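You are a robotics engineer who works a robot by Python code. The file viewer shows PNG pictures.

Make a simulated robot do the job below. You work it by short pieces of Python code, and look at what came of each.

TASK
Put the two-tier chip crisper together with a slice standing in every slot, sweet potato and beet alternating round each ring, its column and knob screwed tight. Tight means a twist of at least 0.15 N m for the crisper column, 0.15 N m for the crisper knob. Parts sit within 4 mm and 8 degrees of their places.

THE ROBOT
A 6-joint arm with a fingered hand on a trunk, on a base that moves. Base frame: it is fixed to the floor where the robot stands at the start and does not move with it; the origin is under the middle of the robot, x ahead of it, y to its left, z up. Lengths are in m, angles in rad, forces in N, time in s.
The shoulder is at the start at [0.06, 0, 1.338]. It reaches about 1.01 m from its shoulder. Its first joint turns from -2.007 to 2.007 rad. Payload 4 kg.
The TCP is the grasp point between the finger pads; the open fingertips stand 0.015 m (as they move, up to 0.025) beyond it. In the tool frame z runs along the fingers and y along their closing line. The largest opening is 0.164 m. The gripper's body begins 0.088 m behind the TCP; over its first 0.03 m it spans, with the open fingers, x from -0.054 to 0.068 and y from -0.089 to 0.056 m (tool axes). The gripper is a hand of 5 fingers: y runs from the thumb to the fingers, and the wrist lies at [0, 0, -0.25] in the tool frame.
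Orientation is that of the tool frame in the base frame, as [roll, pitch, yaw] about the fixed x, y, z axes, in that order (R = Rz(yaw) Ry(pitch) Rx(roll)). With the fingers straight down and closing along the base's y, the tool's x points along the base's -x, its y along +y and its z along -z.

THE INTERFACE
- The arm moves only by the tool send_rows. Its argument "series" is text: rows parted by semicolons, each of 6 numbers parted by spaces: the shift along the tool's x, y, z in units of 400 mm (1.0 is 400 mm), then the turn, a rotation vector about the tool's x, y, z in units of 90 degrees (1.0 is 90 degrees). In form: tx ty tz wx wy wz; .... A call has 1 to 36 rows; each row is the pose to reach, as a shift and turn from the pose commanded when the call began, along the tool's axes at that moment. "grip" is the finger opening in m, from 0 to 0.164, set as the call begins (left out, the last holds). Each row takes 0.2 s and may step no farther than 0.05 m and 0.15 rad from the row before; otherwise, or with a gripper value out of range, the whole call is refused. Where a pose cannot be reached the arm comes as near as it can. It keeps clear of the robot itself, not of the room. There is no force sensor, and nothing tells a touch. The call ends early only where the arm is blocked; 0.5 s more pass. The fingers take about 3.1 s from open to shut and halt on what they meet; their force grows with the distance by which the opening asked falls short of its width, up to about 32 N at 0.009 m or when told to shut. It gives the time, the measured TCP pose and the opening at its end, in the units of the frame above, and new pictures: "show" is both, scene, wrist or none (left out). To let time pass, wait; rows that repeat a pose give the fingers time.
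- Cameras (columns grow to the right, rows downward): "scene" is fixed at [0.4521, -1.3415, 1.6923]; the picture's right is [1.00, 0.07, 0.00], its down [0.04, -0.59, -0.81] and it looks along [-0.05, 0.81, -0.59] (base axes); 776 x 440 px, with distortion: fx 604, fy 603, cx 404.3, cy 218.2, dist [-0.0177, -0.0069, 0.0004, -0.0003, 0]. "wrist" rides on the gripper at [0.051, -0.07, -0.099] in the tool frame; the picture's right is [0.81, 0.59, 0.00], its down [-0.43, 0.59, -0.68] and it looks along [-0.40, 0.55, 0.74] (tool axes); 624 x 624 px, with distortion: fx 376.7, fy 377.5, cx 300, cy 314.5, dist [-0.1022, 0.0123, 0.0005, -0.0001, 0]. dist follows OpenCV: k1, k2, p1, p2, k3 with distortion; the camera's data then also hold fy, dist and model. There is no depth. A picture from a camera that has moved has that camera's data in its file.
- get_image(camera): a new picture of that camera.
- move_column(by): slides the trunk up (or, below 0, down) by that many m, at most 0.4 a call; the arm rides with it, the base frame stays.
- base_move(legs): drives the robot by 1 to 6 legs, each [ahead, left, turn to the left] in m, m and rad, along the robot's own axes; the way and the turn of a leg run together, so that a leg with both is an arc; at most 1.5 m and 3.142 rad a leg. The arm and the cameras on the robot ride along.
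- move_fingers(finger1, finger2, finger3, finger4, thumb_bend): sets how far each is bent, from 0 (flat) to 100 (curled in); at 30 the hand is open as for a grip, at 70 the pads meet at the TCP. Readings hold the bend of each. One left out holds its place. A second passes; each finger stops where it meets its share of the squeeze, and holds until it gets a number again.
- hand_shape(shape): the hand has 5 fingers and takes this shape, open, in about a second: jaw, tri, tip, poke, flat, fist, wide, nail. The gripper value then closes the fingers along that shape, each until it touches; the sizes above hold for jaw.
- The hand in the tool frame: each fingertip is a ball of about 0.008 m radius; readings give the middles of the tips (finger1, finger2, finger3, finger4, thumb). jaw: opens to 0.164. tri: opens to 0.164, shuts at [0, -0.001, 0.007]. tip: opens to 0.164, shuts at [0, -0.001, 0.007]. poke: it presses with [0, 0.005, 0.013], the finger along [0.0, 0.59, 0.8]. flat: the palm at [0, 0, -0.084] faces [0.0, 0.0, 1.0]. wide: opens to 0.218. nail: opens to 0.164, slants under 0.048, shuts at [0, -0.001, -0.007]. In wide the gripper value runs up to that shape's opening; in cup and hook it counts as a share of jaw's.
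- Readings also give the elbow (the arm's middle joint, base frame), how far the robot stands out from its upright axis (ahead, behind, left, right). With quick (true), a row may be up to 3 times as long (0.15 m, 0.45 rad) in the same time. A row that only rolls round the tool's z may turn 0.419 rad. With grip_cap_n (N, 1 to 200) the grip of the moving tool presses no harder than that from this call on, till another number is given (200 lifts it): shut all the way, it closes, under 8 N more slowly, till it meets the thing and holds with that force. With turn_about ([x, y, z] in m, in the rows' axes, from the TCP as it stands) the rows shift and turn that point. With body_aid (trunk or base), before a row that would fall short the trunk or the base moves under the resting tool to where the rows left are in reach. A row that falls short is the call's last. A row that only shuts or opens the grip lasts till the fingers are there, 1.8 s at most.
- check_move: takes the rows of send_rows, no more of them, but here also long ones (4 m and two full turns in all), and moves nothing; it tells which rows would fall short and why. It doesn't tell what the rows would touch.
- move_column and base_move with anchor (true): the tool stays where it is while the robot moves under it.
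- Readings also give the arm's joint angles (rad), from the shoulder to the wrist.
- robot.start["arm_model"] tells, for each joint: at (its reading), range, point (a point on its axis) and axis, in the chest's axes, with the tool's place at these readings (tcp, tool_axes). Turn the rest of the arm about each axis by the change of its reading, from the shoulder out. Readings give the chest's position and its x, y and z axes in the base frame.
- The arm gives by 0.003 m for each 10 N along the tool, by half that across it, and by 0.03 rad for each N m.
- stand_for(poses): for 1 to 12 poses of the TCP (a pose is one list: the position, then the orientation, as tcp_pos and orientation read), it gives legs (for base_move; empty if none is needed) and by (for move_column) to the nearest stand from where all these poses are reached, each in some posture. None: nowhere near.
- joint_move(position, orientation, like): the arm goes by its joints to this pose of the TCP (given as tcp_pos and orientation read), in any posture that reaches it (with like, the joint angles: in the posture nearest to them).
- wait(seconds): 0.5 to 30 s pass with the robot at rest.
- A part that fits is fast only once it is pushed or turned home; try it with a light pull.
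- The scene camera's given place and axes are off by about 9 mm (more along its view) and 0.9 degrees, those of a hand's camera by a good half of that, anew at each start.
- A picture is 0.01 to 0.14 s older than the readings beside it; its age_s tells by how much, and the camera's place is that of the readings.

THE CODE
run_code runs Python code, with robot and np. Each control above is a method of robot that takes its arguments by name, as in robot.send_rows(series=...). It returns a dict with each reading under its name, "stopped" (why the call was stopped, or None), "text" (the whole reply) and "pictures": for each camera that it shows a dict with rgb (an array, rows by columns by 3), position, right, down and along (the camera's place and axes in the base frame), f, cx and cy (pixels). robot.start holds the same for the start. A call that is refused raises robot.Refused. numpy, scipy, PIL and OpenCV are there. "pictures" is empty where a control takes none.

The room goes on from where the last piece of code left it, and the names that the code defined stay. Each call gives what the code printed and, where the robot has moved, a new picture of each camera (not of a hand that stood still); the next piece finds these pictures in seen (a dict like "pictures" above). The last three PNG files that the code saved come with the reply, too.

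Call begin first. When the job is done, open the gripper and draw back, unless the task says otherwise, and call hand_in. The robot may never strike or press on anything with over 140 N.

Request:
begin()

```text
The code runs in /workdir/runs/start0.
time_s: 0.0
tcp_pos: [0.1205, -0.4457, 1.1301]
orientation: [3.14, -0.002, -3.141]
finger_gap: 0.1641
shape: jaw
bend: [30.0, 30.0, 30.0, 30.0, 30.0]
fingertips: [[0.0843, -0.0282, 0.0068], [0.0527, 0.0732, 0.0074], [-0.0541, 0.0728, 0.0073], [-0.0841, -0.0272, 0.0072], [0.0002, -0.09, 0.0077]]
joint angles: [1.436, 0.33, 0.0, 2.087, 0.0, 0.724, -3.007]
elbow: [0.0799, -0.1491, 1.6583]
trunk travel left (down, up): [-0.866, 0.124]
robot x, y, heading: [0.0003, 0.0002, 0.002]
stands out: [0.308, 0.308, 0.308, 0.544]
chest position: [-0.0008, -0.0014, 1.3372]
chest axes: [[1.0, 0.0, 0.0001], [0.0, 1.0, 0.0007], [-0.0001, -0.0007, 1.0]]
at 0 s; pictures: scene, wrist
```

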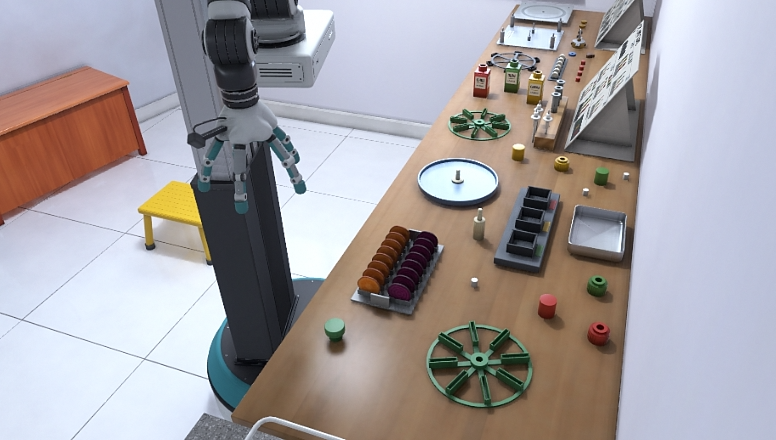

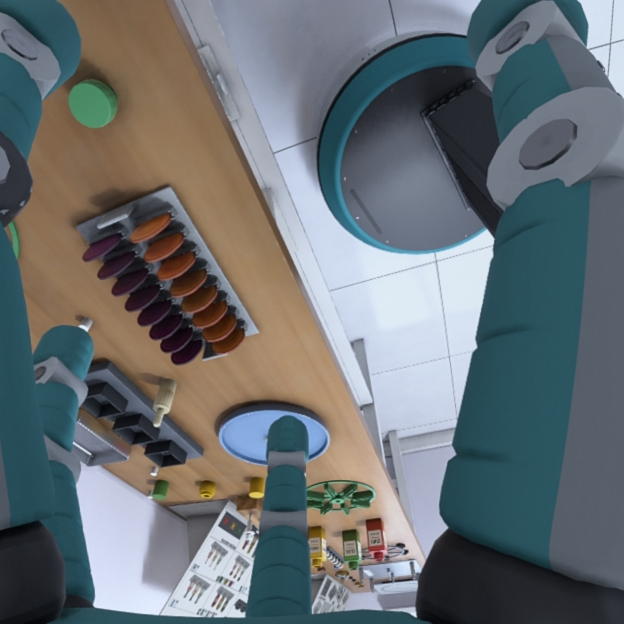

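```python
import json, os
from PIL import Image
s=robot.start
for k,v in s.items():
    if k not in('pictures',): print(k, v)
for c,p in s['pictures'].items():
    print(c,{k:(v if k!='rgb' else v.shape) for k,v in p.items()})
im=Image.fromarray(s['pictures']['scene']['rgb'])
im.crop((300,90,660,430)).resize((1440,1360),Image.LANCZOS).save('a.png')
im.crop((440,0,680,170)).resize((1440,1020),Image.LANCZOS).save('b.png')
print(os.listdir('.'))
```

```text
stopped None
text time_s: 0.0
tcp_pos: [0.1205, -0.4457, 1.1301]
orientation: [3.14, -0.002, -3.141]
finger_gap: 0.1641
shape: jaw
bend: [30.0, 30.0, 30.0, 30.0, 30.0]
fingertips: [[0.0843, -0.0282, 0.0068], [0.0527, 0.0732, 0.0074], [-0.0541, 0.0728, 0.0073], [-0.0841, -0.0272, 0.0072], [0.0002, -0.09, 0.0077]]
joint angles: [1.436, 0.33, 0.0, 2.087, 0.0, 0.724, -3.007]
elbow: [0.0799, -0.1491, 1.6583]
trunk travel left (down, up): [-0.866, 0.124]
robot x, y, heading: [0.0003, 0.0002, 0.002]
stands out: [0.308, 0.308, 0.308, 0.544]
chest position: [-0.0008, -0.0014, 1.3372]
chest axes: [[1.0, 0.0, 0.0001], [0.0, 1.0, 0.0007], [-0.0001, -0.0007, 1.0]]
time_s 0.0
tcp_pos [0.1205, -0.4457, 1.1301]
orientation [3.14, -0.002, -3.141]
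finger_gap 0.1641
shape jaw
bend [30.0, 30.0, 30.0, 30.0, 30.0]
fingertips [[0.0843, -0.0282, 0.0068], [0.0527, 0.0732, 0.0074], [-0.0541, 0.0728, 0.0073], [-0.0841, -0.0272, 0.0072], [0.0002, -0.09, 0.0077]]
joint angles [1.436, 0.33, 0.0, 2.087, 0.0, 0.724, -3.007]
elbow [0.0799, -0.1491, 1.6583]
trunk travel left (down, up) [-0.866, 0.124]
robot x, y, heading [0.0003, 0.0002, 0.002]
stands out [0.308, 0.308, 0.308, 0.544]
chest position [-0.0008, -0.0014, 1.3372]
chest axes [[1.0, 0.0, 0.0001], [0.0, 1.0, 0.0007], [-0.0001, -0.0007, 1.0]]
arm_model {'at': [1.43641, 0.33022, 0.0, 2.08724, -0.00017, 0.72396, -3.00703], 'range': [[-1.95477, 1.95477], [-0.31416, 2.70526], [0.0, 0.0], [0.03491, 2.56563], [-2.86234, 2.86234], [-1.41372, 1.41372], [-3.00197, 3.00197]], 'point': [[0.0601, 0.0009, -0.0997], [0.0602, 0.001, 0.0003], [0.0648, -0.0329, 0.1005], [0.0805, -0.1486, 0.3215], [0.0959, -0.2625, 0.2505], [0.1202, -0.4431, 0.0447], [0.1202, -0.4432, -0.0253]], 'axis': [[-0.0001, -0.0007, -1.0], [0.991, 0.1341, -0.0002], [0.0, 0.0, 0.0], [0.991, 0.1341, -0.0002], [0.0887, -0.657, -0.7486], [0.991, 0.1341, -0.0003], [-0.0002, -0.0008, -1.0]], 'slides': [False, False, False, False, False, False, False], 'tcp': [0.1202, -0.4434, -0.2053], 'tool_axes': [[-1.0, 0.0, 0.0002], [0.0, 1.0, -0.0008], [-0.0002, -0.0008, -1.0]]}
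scene {'position': array([ 0.4521, -1.3415,  1.6923]), 'right': array([0.9977, 0.0674, 0.    ]), 'down': array([ 0.0396, -0.5859, -0.8094]), 'along': array([-0.0545,  0.8076, -0.5872]), 'f': 604.0, 'cx': 404.3, 'cy': 218.2, 'fy': 603.0, 'dist': array([-0.0177, -0.0069,  0.0004, -0.0003,  0.    ]), 'model': 'radial', 'age_s': 0.027, 'rgb': (440, 776, 3)}
wrist {'position': array([ 0.0682, -0.5139,  1.2301]), 'right': array([-0.8088,  0.5881, -0.0021]), 'down': array([0.4317, 0.5961, 0.6769]), 'along': array([ 0.3994,  0.5466, -0.7361]), 'f': 376.7, 'cx': 300.0, 'cy': 314.5, 'fy': 377.5, 'dist': array([-1.022e-01,  1.230e-02,  5.000e-04, -1.000e-04,  0.000e+00]), 'model': 'radial', 'age_s': 0.04, 'rgb': (624, 624, 3)}
['now.json', '.link', '.new', 'a.png', '.mark', '.shown', 'printed.txt', 'pics', 'b.png']
at 0 s; pictures: a.png, b.png
```

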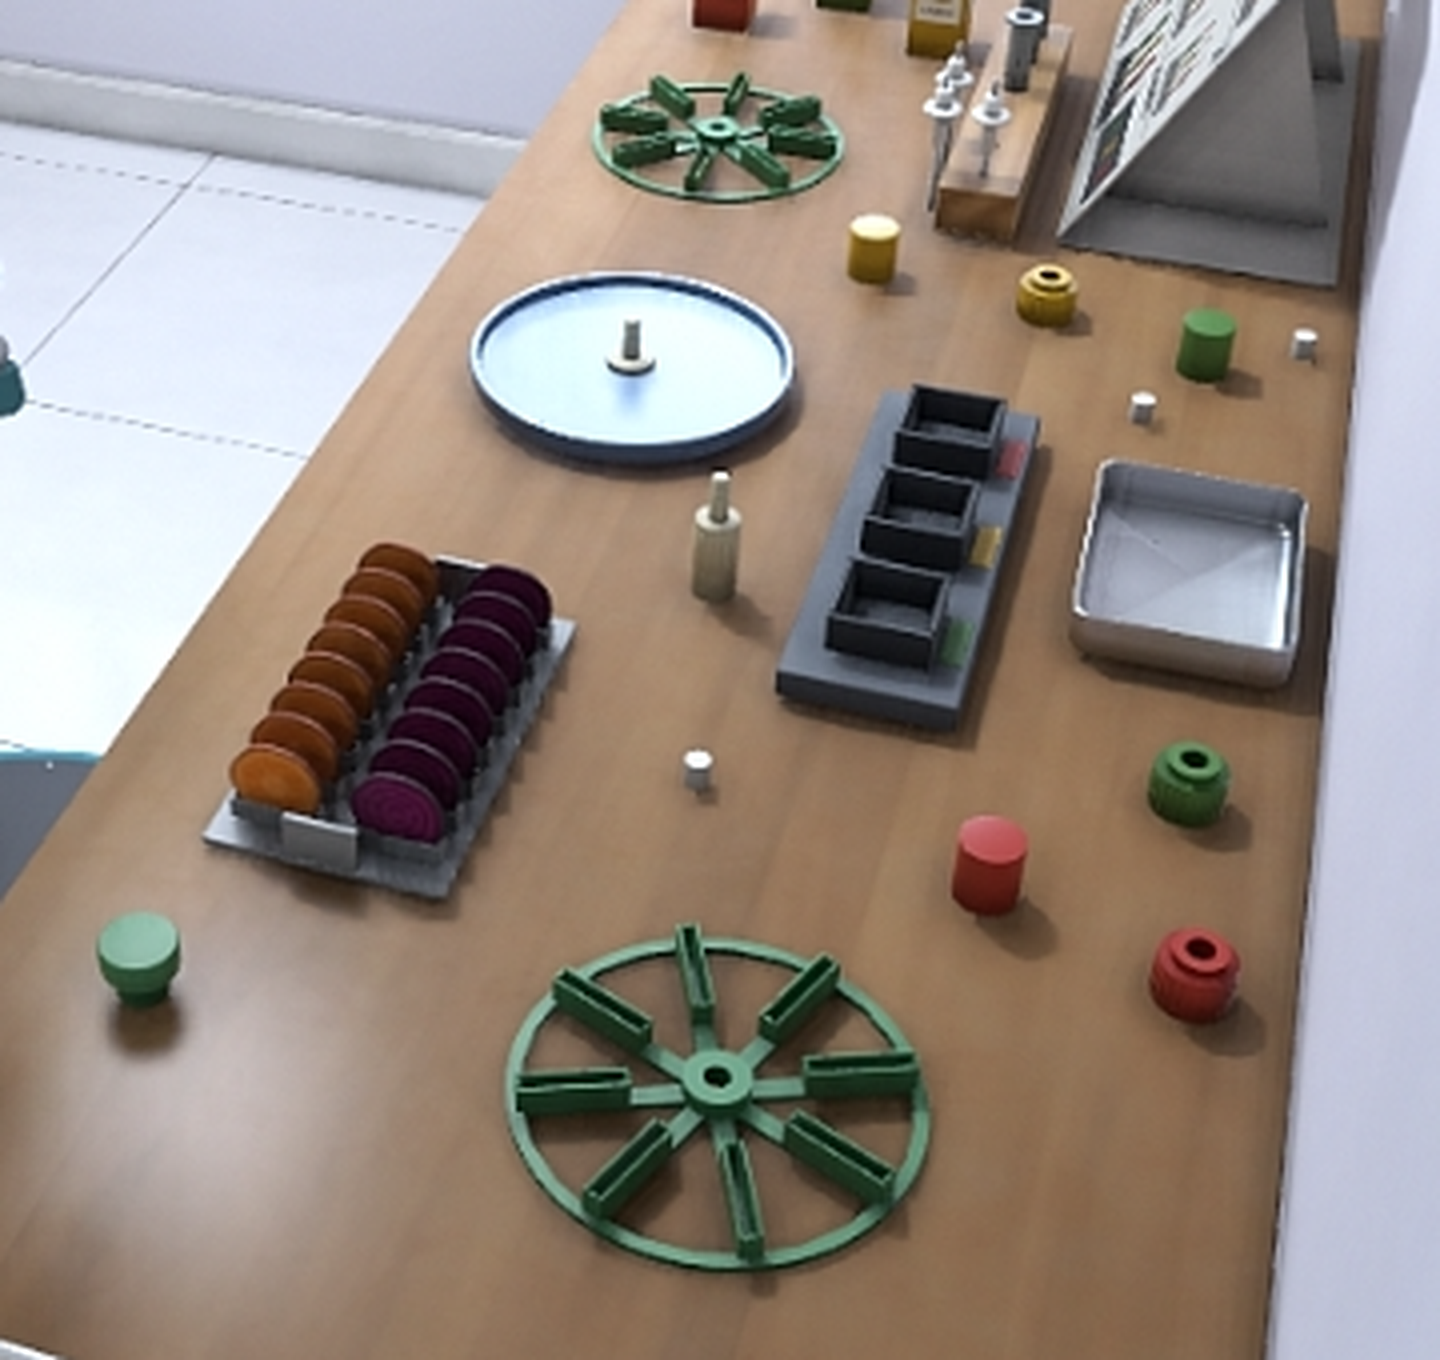

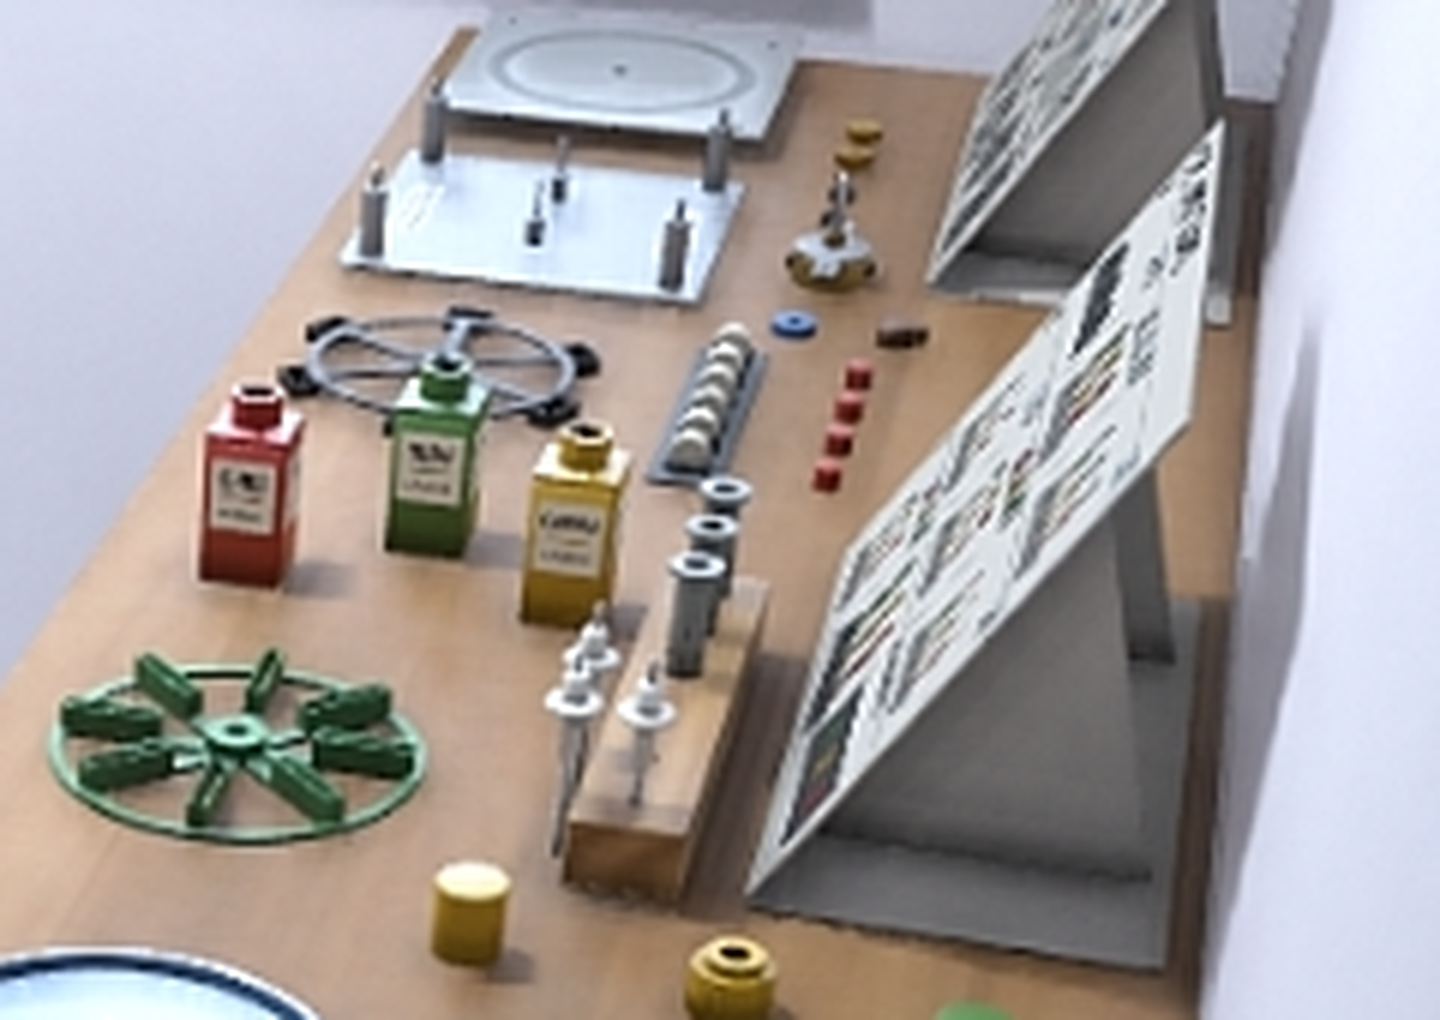

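```python
lib = r'''
import numpy as np, cv2, time
from PIL import Image, ImageDraw
from scipy.spatial.transform import Rotation as Rot
from scipy.optimize import least_squares
np.set_printoptions(precision=4, suppress=True, linewidth=160)
def camK(p): return np.array([[p['f'],0,p['cx']],[0,p['fy'],p['cy']],[0,0,1.]])
def camR(p):
    M=np.array([p['right'],p['down'],p['along']]).T
    u,_,vt=np.linalg.svd(M); return u@vt
def ray(p,uv):
    uv=np.array(uv,float).reshape(-1,1,2)
    n=cv2.undistortPointsIter(uv,camK(p),np.array(p['dist'],float),None,None,(3,50,1e-10)).reshape(-1,2)
    d=np.c_[n,np.ones(len(n))]@camR(p).T
    d/=np.linalg.norm(d,axis=1)[:,None]
    return d
def proj(p,X):
    X=np.array(X,float).reshape(-1,3)
    Xc=(X-p['position'])@camR(p)
    x=Xc[:,0]/Xc[:,2]; y=Xc[:,1]/Xc[:,2]; k1,k2,p1,p2,k3=p['dist']; r2=x*x+y*y
    f=1+k1*r2+k2*r2*r2+k3*r2**3
    return np.c_[p['f']*(x*f+2*p1*x*y+p2*(r2+2*x*x))+p['cx'], p['fy']*(y*f+p1*(r2+2*y*y)+2*p2*x*y)+p['cy']]
def onz(p,uv,z):
    d=ray(p,uv); t=(z-p['position'][2])/d[:,2]
    r=p['position']+d*t[:,None]
    return r[0] if len(r)==1 else r
def tri(obs):
    A=np.zeros((3,3));b=np.zeros(3)
    for p,uv in obs:
        d=ray(p,uv)[0];M=np.eye(3)-np.outer(d,d);A+=M;b+=M@p['position']
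    X=np.linalg.solve(A,b)
    return X,[np.round(proj(p,X)[0]-uv,1).tolist() for p,uv in obs]
def Rof(o): return Rot.from_euler('xyz',o).as_matrix()
def Rz(a): return Rot.from_euler('z',a,degrees=True).as_matrix()
def Rx(a): return Rot.from_euler('x',a,degrees=True).as_matrix()
def Ry(a): return Rot.from_euler('y',a,degrees=True).as_matrix()
RD=np.diag([-1.,1,-1])
def down(yaw): return Rz(yaw)@RD
def crop(p,box,sc=4,name='a.png',marks=None,grid=0):
    rgb=p['rgb'] if isinstance(p,dict) else p
    box=[int(round(b)) for b in box]
    im=Image.fromarray(rgb).crop(box); im=im.resize((int(im.width*sc),int(im.height*sc)),Image.BICUBIC)
    d=ImageDraw.Draw(im)
    if grid:
        for x in range((box[0]//grid+1)*grid,box[2],grid):
            X=(x+.5-box[0])*sc; d.line([X,0,X,8],fill=(255,255,0)); d.text((X+2,8),str(x),fill=(255,255,0))
        for y in range((box[1]//grid+1)*grid,box[3],grid):
            Y=(y+.5-box[1])*sc; d.line([0,Y,8,Y],fill=(255,255,0)); d.text((10,Y-4),str(y),fill=(255,255,0))
    if marks is not None:
        for u,v in np.array(marks).reshape(-1,2):
            X=(u+.5-box[0])*sc;Y=(v+.5-box[1])*sc
            d.ellipse([X-1.2,Y-1.2,X+1.2,Y+1.2],fill=(255,0,0))
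    if name: im.save(name)
    return im
'''
open('lib.py','w').write(lib); exec(lib)
S0=s['pictures']['scene'];W0=s['pictures']['wrist']
for n,a,b in [('knob top',(334.5,325),(91,104)),('column top',(480,208.5),(156,425)),('ring2 hub',(479,121.5),(340,497)),('rack corner',(351,299),(170,186)),('rack corner2',(411,313.5),(76,225)),('white',(474.5,280),(85,324)),('yellow',(518,147),(256,487))]:
    print(n,tri([(S0,a),(W0,b)]))
```

```text
knob top (array([ 0.2669, -0.5625,  0.8716]), [[-1.4, 1.0], [-0.6, 3.7]])
column top (array([ 0.5462, -0.2353,  0.9264]), [[0.3, -1.3], [-0.2, -1.9]])
ring2 hub (array([0.568 , 0.3466, 0.8468]), [[-0.0, -0.8], [-0.4, -1.0]])
rack corner (array([ 0.2833, -0.4607,  0.8428]), [[-0.7, 0.7], [-0.3, 1.9]])
rack corner2 (array([ 0.407 , -0.4987,  0.8478]), [[-0.7, 0.8], [-0.1, 1.7]])
white (array([ 0.5332, -0.401 ,  0.8561]), [[-0.3, 0.6], [-0.0, 1.0]])
yellow (array([0.666 , 0.1343, 0.8734]), [[-0.1, 1.1], [0.3, 1.3]])
at 0 s; pictures: none, as the robot has not moved
```

```python
for n,uv,z in [('edge0',(232,418),.838),('edge1',(330,274),.838),('edge2',(420,143),.838),('edge3',(515,5),.838),('back0',(615,438),.838),('back1',(640,160),.838),('tray',(458,181),.85),('ringA',(479,360),.85),('ringB',(479,122),.85),('col',(479,238),.838),('knob',(335,339),.838),('rackfar',(443,246),.84)]:
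    print(n,onz(S0,uv,z))
lib2=r'''
class St: pass
st=St(); st.last=None; st.log=[]
def meas(r=None):
    r=r or st.last
    return np.array(r['tcp_pos']),Rof(r['orientation'])
def sync():
    st.p,st.R=meas()
def rep(r=None,tag=''):
    r=r or st.last
    p,R=meas(r)
    print(tag,'t',r['time_s'],'p',p,'dp(mm)',np.round((p-st.p)*1000,1),'dr(deg)',np.round(Rot.from_matrix(R@st.R.T).as_rotvec(degrees=True),2),'gap',r['finger_gap'],'stop',r['stopped'])
def rows_for(way,step=0.04,astep=0.13,roll=0.3):
    p0,R0=st.p,st.R; rows=[];poses=[]; pa,Ra=p0,R0
    for pb,Rb in way:
        pb=np.array(pb,float)
        rv=Rot.from_matrix(Ra.T@Rb).as_rotvec(); ang=np.linalg.norm(rv); d=np.linalg.norm(pb-pa)
        a=astep
        n=max(1,int(np.ceil(max(d/step,ang/a)-1e-6)))
        for i in range(1,n+1):
            p=pa+(pb-pa)*i/n; R=Ra@Rot.from_rotvec(rv*i/n).as_matrix(); poses.append((p,R))
        pa,Ra=pb,Rb
    return poses
def ser(poses):
    out=[]
    for p,R in poses:
        t=st.R.T@(p-st.p)/0.4; w=Rot.from_matrix(st.R.T@R).as_rotvec()/(np.pi/2)
        out.append(' '.join('%.6f'%x for x in np.r_[t,w]))
    return '; '.join(out)
def path(way,step=0.04,astep=0.13,hold=0,quiet=False,show=None,**kw):
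    poses=rows_for(way,step,astep); poses+= [poses[-1]]*hold
    while poses:
        n=0
        while n<min(36,len(poses)) and np.linalg.norm(Rot.from_matrix(st.R.T@poses[n][1]).as_rotvec())<2.9: n+=1
        ch,poses=poses[:n],poses[n:]
        k=dict(kw)
        if show and not poses: k['show']=show
        r=robot.send_rows(series=ser(ch),**k); st.last=r
        kw.pop('grip',None)
        st.p,st.R=ch[-1]
        if r['stopped']:
            print('STOPPED',r['text']); rep(); sync(); raise RuntimeError('stopped')
    if not quiet: rep()
    return r
def go(p=None,R=None,**kw):
    return path([(st.p if p is None else p, st.R if R is None else R)],**kw)
def rel(d,**kw): return go(st.p+np.array(d,float),**kw)
def grip(g,n=1,**kw):
    return go(grip=g,hold=n-1,**kw)
def chk(way):
    return robot.check_move(series=ser([(np.array(p,float),R) for p,R in way]))['text']
def shot(cam='wrist'):
    r=robot.get_image(camera=cam); p=r['pictures'][cam]
    if 'tcp_pos' in r: p['tp'],p['tR']=meas(r)
    else: p['tp'],p['tR']=meas()
    return p
def shape(sh):
    st.last=robot.hand_shape(shape=sh); return st.last
'''
open('lib2.py','w').write(lib2); exec(lib2)
st.last=robot.start; sync()
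print(st.R)
print(chk([((0.35,-0.40,1.13),down(-45))]))
r=robot.get_image(camera='wrist'); print(r.keys(), r['text'])
```

```text
edge0 [ 0.126  -0.7492  0.838 ]
edge1 [ 0.2281 -0.3802  0.838 ]
edge2 [0.3932 0.2089 0.838 ]
edge3 [0.7795 1.5855 0.838 ]
back0 [ 0.7516 -0.7453  0.838 ]
back1 [1.0102 0.1542 0.838 ]
tray [ 0.5019 -0.0093  0.85  ]
ringA [ 0.537  -0.6072  0.85  ]
ringB [0.5674 0.3313 0.85  ]
col [ 0.5498 -0.2327  0.838 ]
knob [ 0.2684 -0.5637  0.838 ]
rackfar [ 0.4674 -0.2704  0.84  ]
[[-1.     -0.0006 -0.002 ]
 [-0.0006  1.      0.0016]
 [ 0.002   0.0016 -1.    ]]
every row is in reach
fingertips at the last pose, as now bent (base frame): [[0.27, -0.358, 1.125], [0.364, -0.31, 1.125], [0.439, -0.385, 1.125], [0.39, -0.479, 1.125], [0.286, -0.462, 1.125]]
dict_keys(['stopped', 'text', 'taken', 'pictures']) taken
at 0 s; pictures: scene, wrist
```

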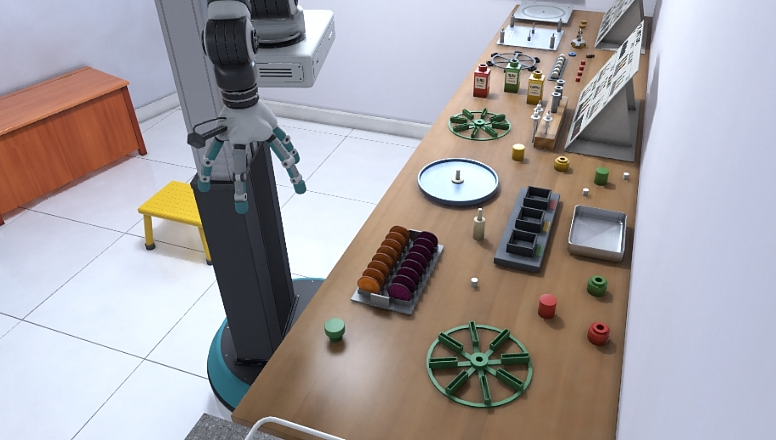

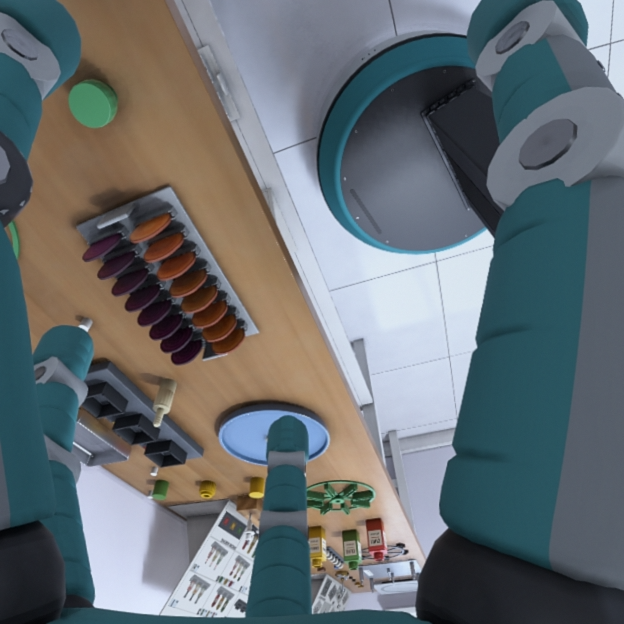

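```python
st.R=down(0)
go((0.33,-0.36,1.13),down(-60))
ims=[]
for sh in ['tip','tri','nail']:
    r=shape(sh); print(sh,r['fingertips'],r['bend'],r['finger_gap'])
    r=grip(0.05,n=3); print(r['fingertips'],r['bend'])
    p=shot(); q=shot('scene')
    ims.append(np.hstack([p['rgb'],np.array(crop(q,(290,0,498,208),3,None))]))
Image.fromarray(np.vstack(ims)).save('a.png')
print(r['text'])
```

```text
t 2.9 p [ 0.3318 -0.3598  1.1298] dp(mm) [ 1.8  0.2 -0.2] dr(deg) [-0.21  0.25 -0.02] gap 0.1641 stop None
tip [[0.1125, -0.0354, -0.0108], [0.0527, 0.0732, 0.0074], [-0.0541, 0.0728, 0.0073], [-0.1122, -0.0364, -0.0099], [0.0002, -0.09, 0.0077]] [0.0, 30.0, 30.0, 0.0, 26.0] 0.1641
 t 7.0 p [ 0.3317 -0.3598  1.1298] dp(mm) [ 1.7  0.2 -0.2] dr(deg) [-0.11  0.31 -0.02] gap 0.049 stop None
[[0.1096, -0.0349, -0.0066], [0.0193, 0.0256, 0.0074], [-0.0185, 0.0256, 0.007], [-0.1104, -0.036, -0.0094], [0.0002, -0.0332, 0.0067]] [8.0, 58.0, 58.0, 0.0, 58.0]
tri [[0.1096, -0.0349, -0.0066], [0.0524, 0.0714, 0.0077], [-0.0517, 0.0723, 0.0073], [-0.1122, -0.0366, -0.0099], [-0.0001, -0.0891, 0.0074]] [8.0, 31.0, 31.0, 0.0, 32.0] 0.1549
 t 11.2 p [ 0.3317 -0.3598  1.1298] dp(mm) [ 1.7  0.2 -0.2] dr(deg) [-0.11  0.31 -0.02] gap 0.0475 stop None
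[[0.1131, -0.0378, -0.0107], [0.0176, 0.0248, 0.0072], [-0.0185, 0.0248, 0.0072], [-0.1128, -0.0363, -0.0105], [0.0, -0.0315, 0.0075]] [0.0, 59.0, 59.0, 0.0, 58.0]
nail [[0.1131, -0.0378, -0.0107], [0.0522, 0.0717, 0.0072], [-0.0523, 0.0721, 0.0067], [-0.1128, -0.0363, -0.0105], [0.0003, -0.0886, 0.0064]] [0.0, 31.0, 31.0, 0.0, 32.0] 0.1568
 t 15.2 p [ 0.3317 -0.3598  1.1298] dp(mm) [ 1.7  0.2 -0.2] dr(deg) [-0.11  0.31 -0.02] gap 0.0496 stop None
[[0.1122, -0.0362, -0.0098], [0.0195, 0.0258, -0.0065], [-0.0186, 0.0268, -0.0071], [-0.1133, -0.0367, -0.0104], [-0.0003, -0.0323, -0.0063]] [0.0, 62.0, 62.0, 0.0, 51.0]
time_s: 15.2
tcp_pos: [0.3317, -0.3598, 1.1298]
orientation: [-3.136, -0.001, 2.094]
finger_gap: 0.0496
shape: nail
bend: [0.0, 62.0, 62.0, 0.0, 51.0]
fingertips: [[0.1122, -0.0362, -0.0098], [0.0195, 0.0258, -0.0065], [-0.0186, 0.0268, -0.0071], [-0.1133, -0.0367, -0.0104], [-0.0003, -0.0323, -0.0063]]
joint angles: [0.922, 0.335, 0.0, 2.084, -0.007, 0.723, -1.44]
elbow: [0.1544, -0.1196, 1.656]
joints allow a turn about the tool's z of: [4.363, -1.571]
trunk travel left (down, up): [-0.866, 0.124]
robot x, y, heading: [0.0003, 0.0002, 0.002]
stands out: [0.415, 0.308, 0.308, 0.489]
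chest position: [0.0, -0.0009, 1.3384]
chest axes: [[1.0, 0.0, -0.0006], [0.0, 1.0, 0.0004], [0.0006, -0.0004, 1.0]]
at 15 s; pictures: scene, wrist, a.png
```

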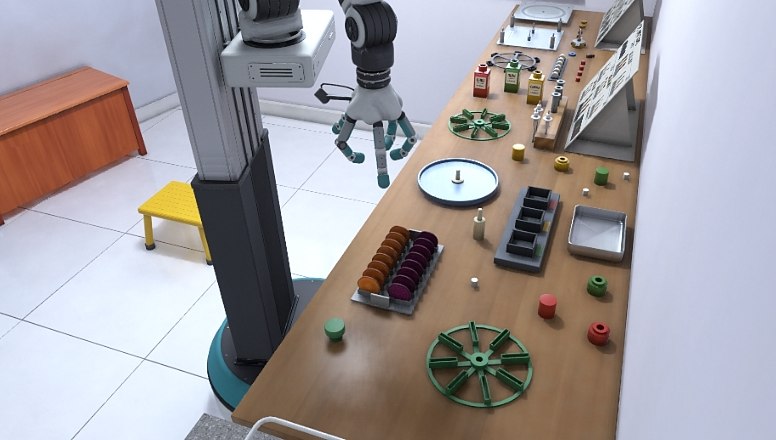

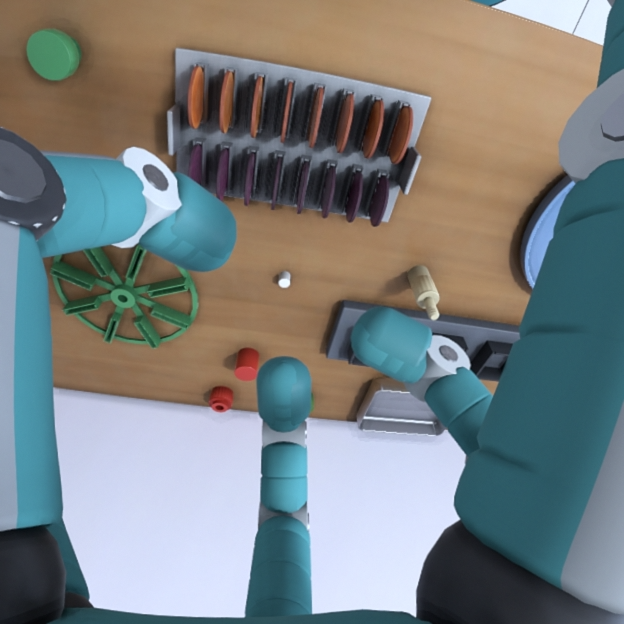

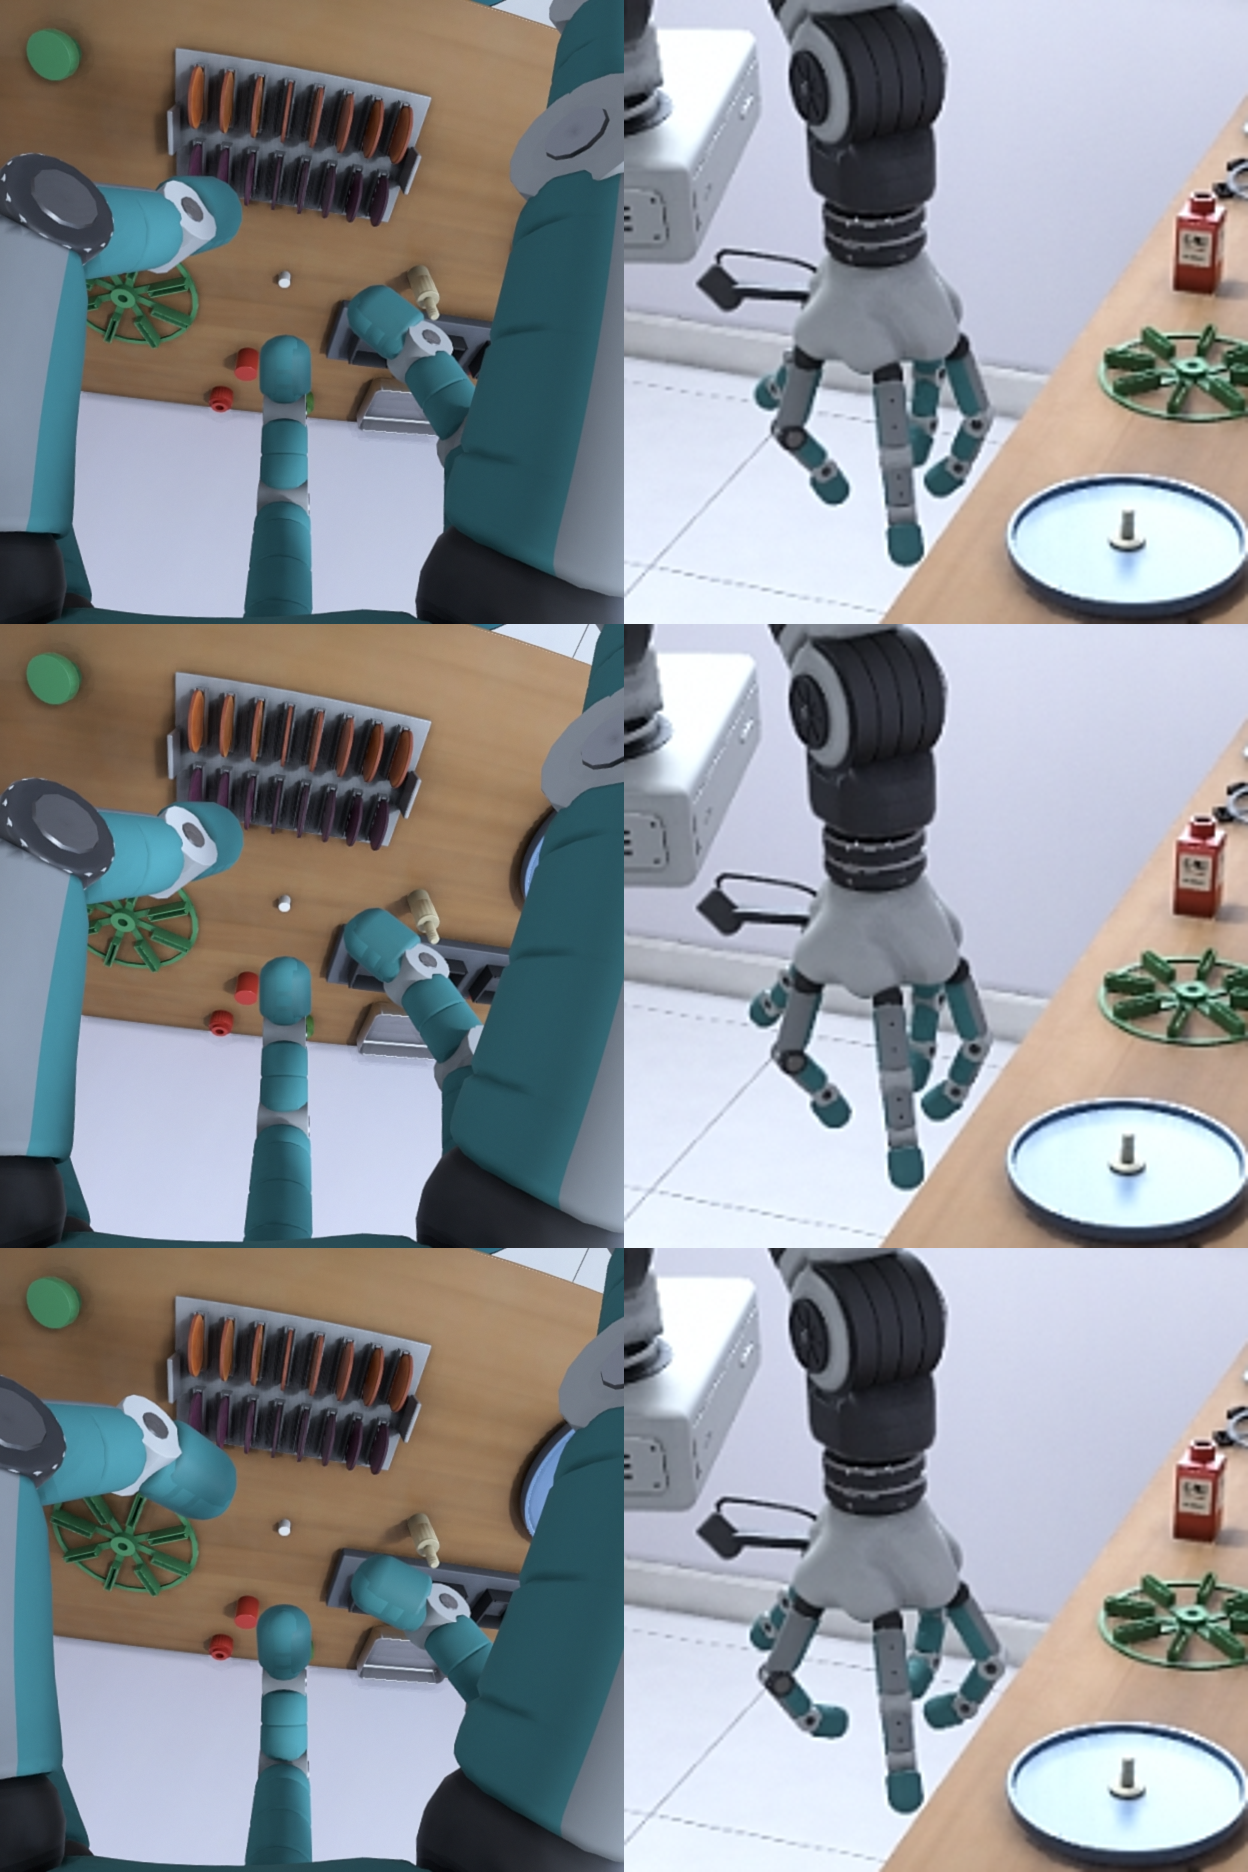

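```python
tp,tR=meas()
PC=tR.T@(p['position']-tp); RC=tR.T@camR(p); print(PC,RC)
tp0,tR0=meas(robot.start); print(tR0.T@(W0['position']-tp0), tR0.T@camR(W0))
PC=np.array([0.051,-0.07,-0.099])
def lookpose(X,dist,yaw,tilt,v=230):
    # tool tilted about the camera's right axis; target appears at column cx,row v
    R=down(yaw)@Rot.from_rotvec(RC[:,0]*np.radians(tilt)).as_matrix()
    d=np.array([0,(v-314.5)/377.,1]); d/=np.linalg.norm(d)
    dw=R@RC@d
    return np.array(X)-dw*dist-R@PC, R, dw
print(lookpose((0.38,-0.38,0.86),0.28,-60,20))
shape('tri'); grip(0.164,n=2)
views=[]
def survey(X,dist,yaw,tilt,v=230,minz=0.99):
    p,R,dw=lookpose(X,dist,yaw,tilt,v)
    tips=np.array(st.last['fingertips'])@R.T+p
    assert tips[:,2].min()>minz,(tips,)
    t=chk([(p,R)])
    assert 'every row' in t,t
    go(p,R,hold=2); q=shot(); views.append(q); return q
```

```text
[ 0.0518 -0.0701 -0.099 ] [[ 0.8088 -0.4314 -0.3998]
 [ 0.5881  0.594   0.5489]
 [ 0.0007 -0.6791  0.7341]]
[ 0.0525 -0.068  -0.1   ] [[ 0.8084 -0.4307 -0.4012]
 [ 0.5886  0.597   0.5452]
 [ 0.0047 -0.6768  0.7361]]
(array([ 0.3783, -0.3797,  1.013 ]), array([[-0.4645,  0.8176, -0.3401],
       [ 0.8624,  0.5049,  0.0359],
       [ 0.2011, -0.2766, -0.9397]]), array([ 0.175 , -0.0191, -0.9844]))
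 t 16.7 p [ 0.3317 -0.3598  1.1298] dp(mm) [ 1.7  0.2 -0.2] dr(deg) [-0.11  0.31 -0.02] gap 0.1626 stop None
at 17 s; pictures: scene, wrist
```

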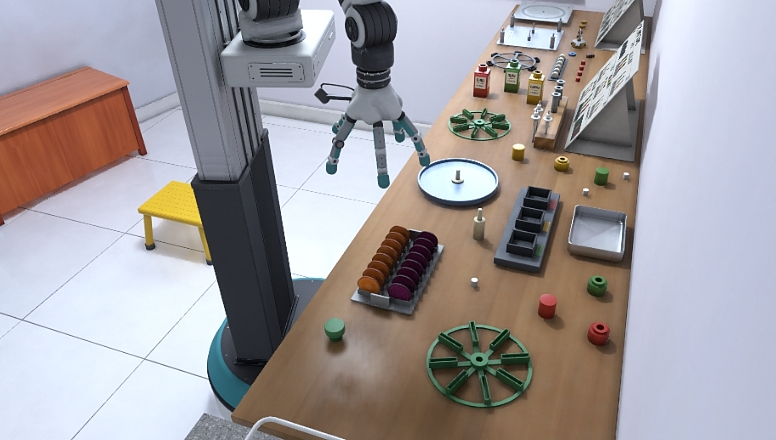

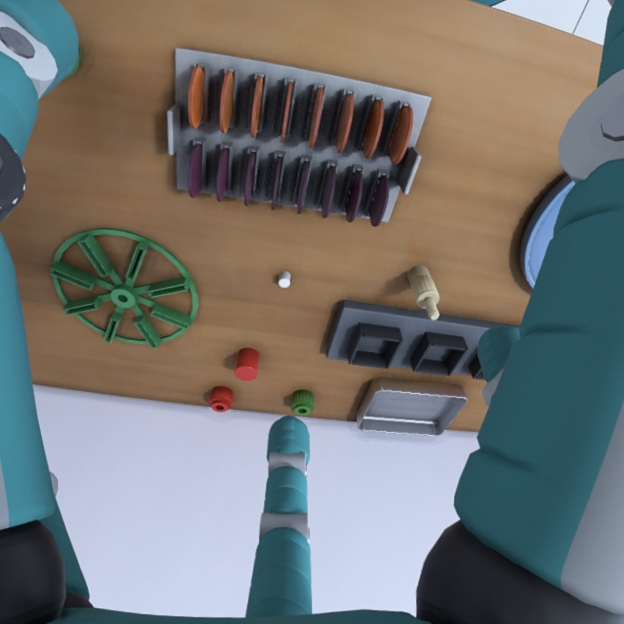

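```python
X=(0.38,-0.38,0.86)
for yaw,tilt,dist in [(-60,0,0.30),(-105,0,0.3),(-150,0,0.3),(-195,0,0.3),(-240,0,0.3),(-285,0,0.3)]:
    survey(X,dist,yaw,tilt)
Image.fromarray(np.vstack([np.hstack([v['rgb'] for v in views[i:i+3]]) for i in (0,3)])).save('a.png')
for v in views: print(v['tR'].T@(v['position']-v['tp']), Rot.from_matrix(RC.T@v['tR'].T@camR(v)).as_rotvec(degrees=True))
print(st.last['joint angles'])
```

```text
t 18.0 p [ 0.3162 -0.3711  1.023 ] dp(mm) [-0.2  2.1  2.6] dr(deg) [-0.11  0.31 -0.02] gap 0.1626 stop None
 t 19.9 p [ 0.3384 -0.3271  1.0234] dp(mm) [-1.4  3.1  3. ] dr(deg) [-0.23  0.04 -0.23] gap 0.1626 stop None
 t 21.8 p [ 0.3859 -0.3143  1.0213] dp(mm) [-0.9  2.1  0.9] dr(deg) [ 0.03 -0.12 -0.09] gap 0.1626 stop None
 t 23.9 p [ 0.4302 -0.3375  1.0224] dp(mm) [0.4 2.3 2. ] dr(deg) [0.05 0.1  0.05] gap 0.1626 stop None
 t 25.8 p [ 0.4434 -0.3866  1.0223] dp(mm) [-0.2  0.2  1.9] dr(deg) [ 0.38  0.26 -0.16] gap 0.1626 stop None
 t 28.3 p [ 0.4186 -0.4291  1.0229] dp(mm) [-1.6  0.7  2.5] dr(deg) [0.04 0.14 0.21] gap 0.1626 stop None
[ 0.0514 -0.0706 -0.0959] [0.0013 0.0036 0.0307]
[ 0.0481 -0.0689 -0.099 ] [ 0.1801  0.1498 -0.1742]
[ 0.0495 -0.0709 -0.1001] [0.1505 0.0675 0.0249]
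[ 0.0496 -0.069  -0.0981] [ 0.0243 -0.0054  0.0347]
[ 0.0483 -0.0706 -0.0987] [0.0909 0.0957 0.0659]
[ 0.0495 -0.0697 -0.0983] [ 0.1543  0.0012 -0.0441]
[0.873, 0.77, 0.0, 1.693, 0.0, 0.679, 2.527]
at 28 s; pictures: scene, wrist, a.png
```

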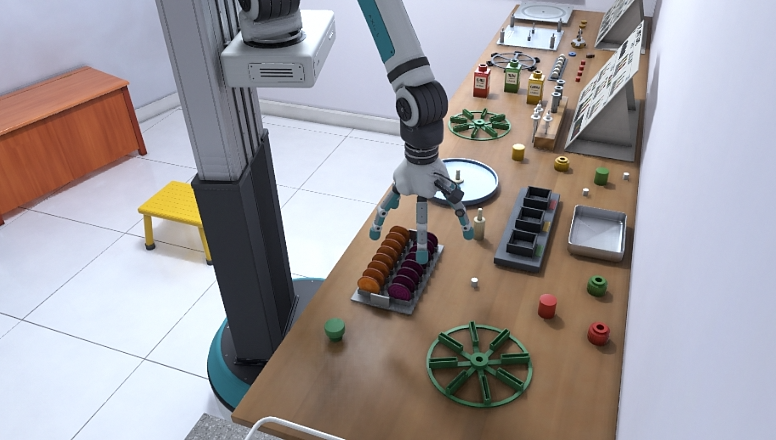

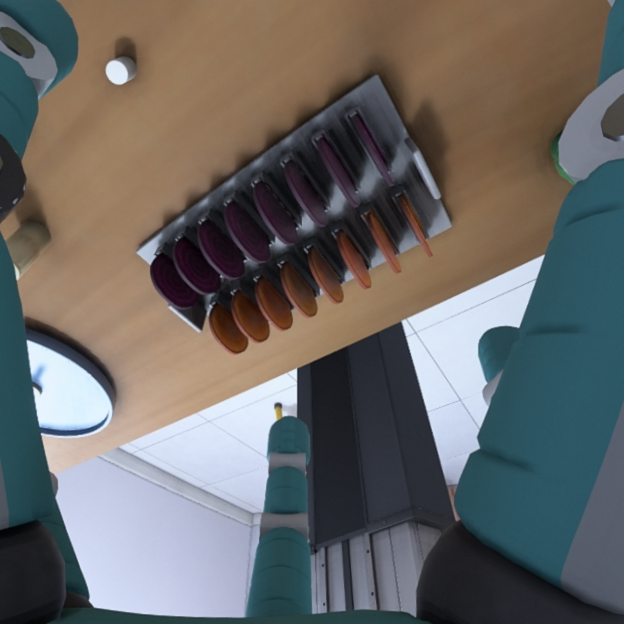

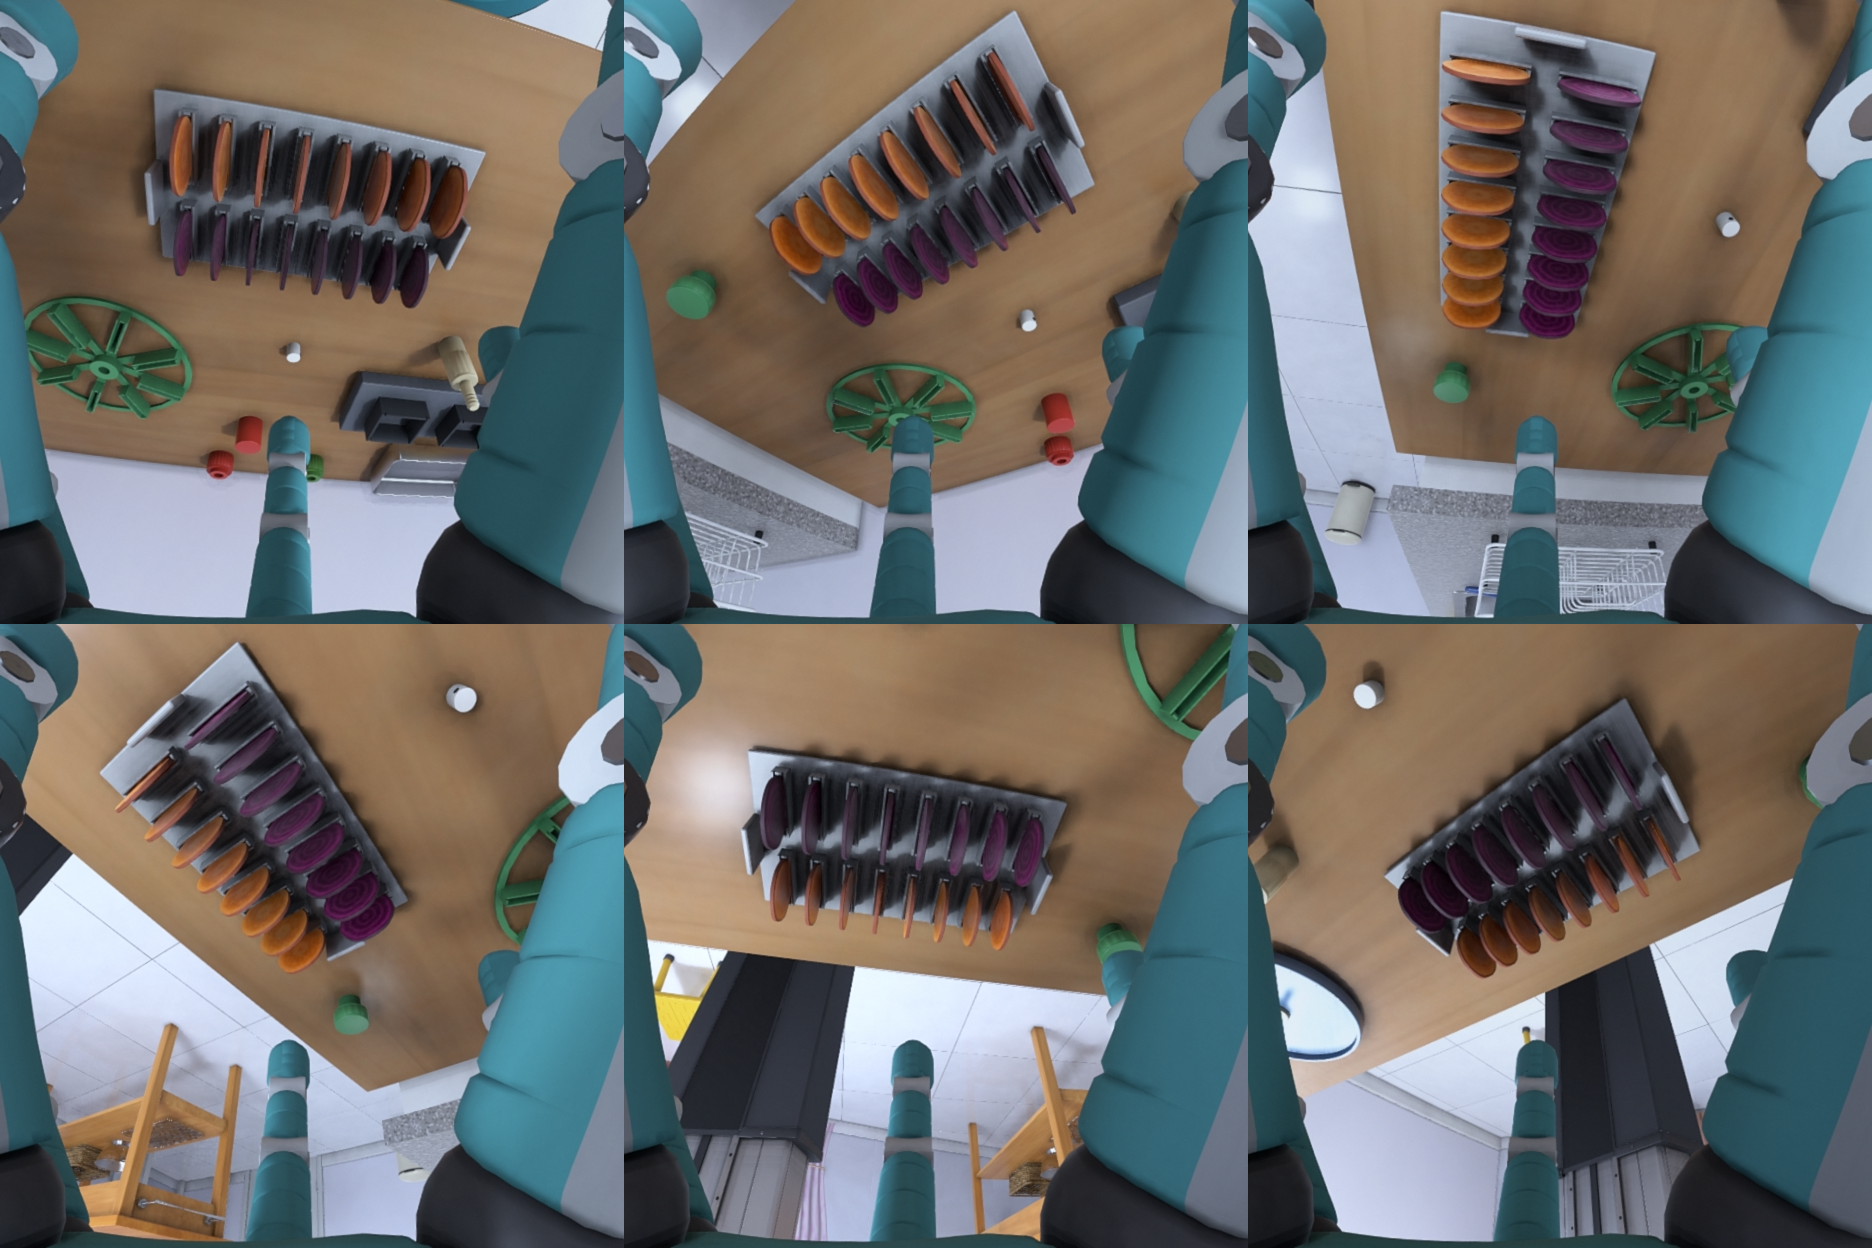

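```python
for v,(yaw) in zip(views,[-60,-105,-150,-195,-240,-285]):
    v['cp'],v['cR'],_=lookpose(X,0.3,yaw,0)
    print((v['position']-v['cp']-v['cR']@PC)*1000, Rot.from_matrix(camR(v)@(v['cR']@RC).T).as_rotvec(degrees=True), v['age_s'])
print(v['position'],v['right'])
_shot=shot
def shot(cam='wrist'):
    p=_shot(cam); p['cp'],p['cR']=st.p.copy(),st.R.copy(); p['r']={k:v for k,v in st.last.items() if k not in('pictures','text')}; return p
crop(views[0],(135,75,495,320),4.5,'a.png',grid=20)
crop(views[2],(170,0,430,345),4.5,'b.png',grid=20)
```

```text
[-0.3283  2.3201 -0.1477] [-0.0871  0.3049 -0.0426] 0.023
[-0.795   0.5959  2.7523] [-0.0921  0.1573  0.0003] 0.05
[-2.7799  2.0283  2.0523] [ 0.1704 -0.1983 -0.064 ] 0.043
[-1.1041  1.695   0.9523] [0.0521 0.0734 0.0166] 0.036
[-0.6717  1.9799  1.1523] [ 0.2563  0.1798 -0.1439] 0.029
[-1.005   2.4041  1.5523] [-0.0632  0.0237  0.2392] 0.021
[ 0.4736 -0.4948  1.121 ] [-0.7748 -0.6322  0.0004]
at 28 s; pictures: a.png, b.png
```

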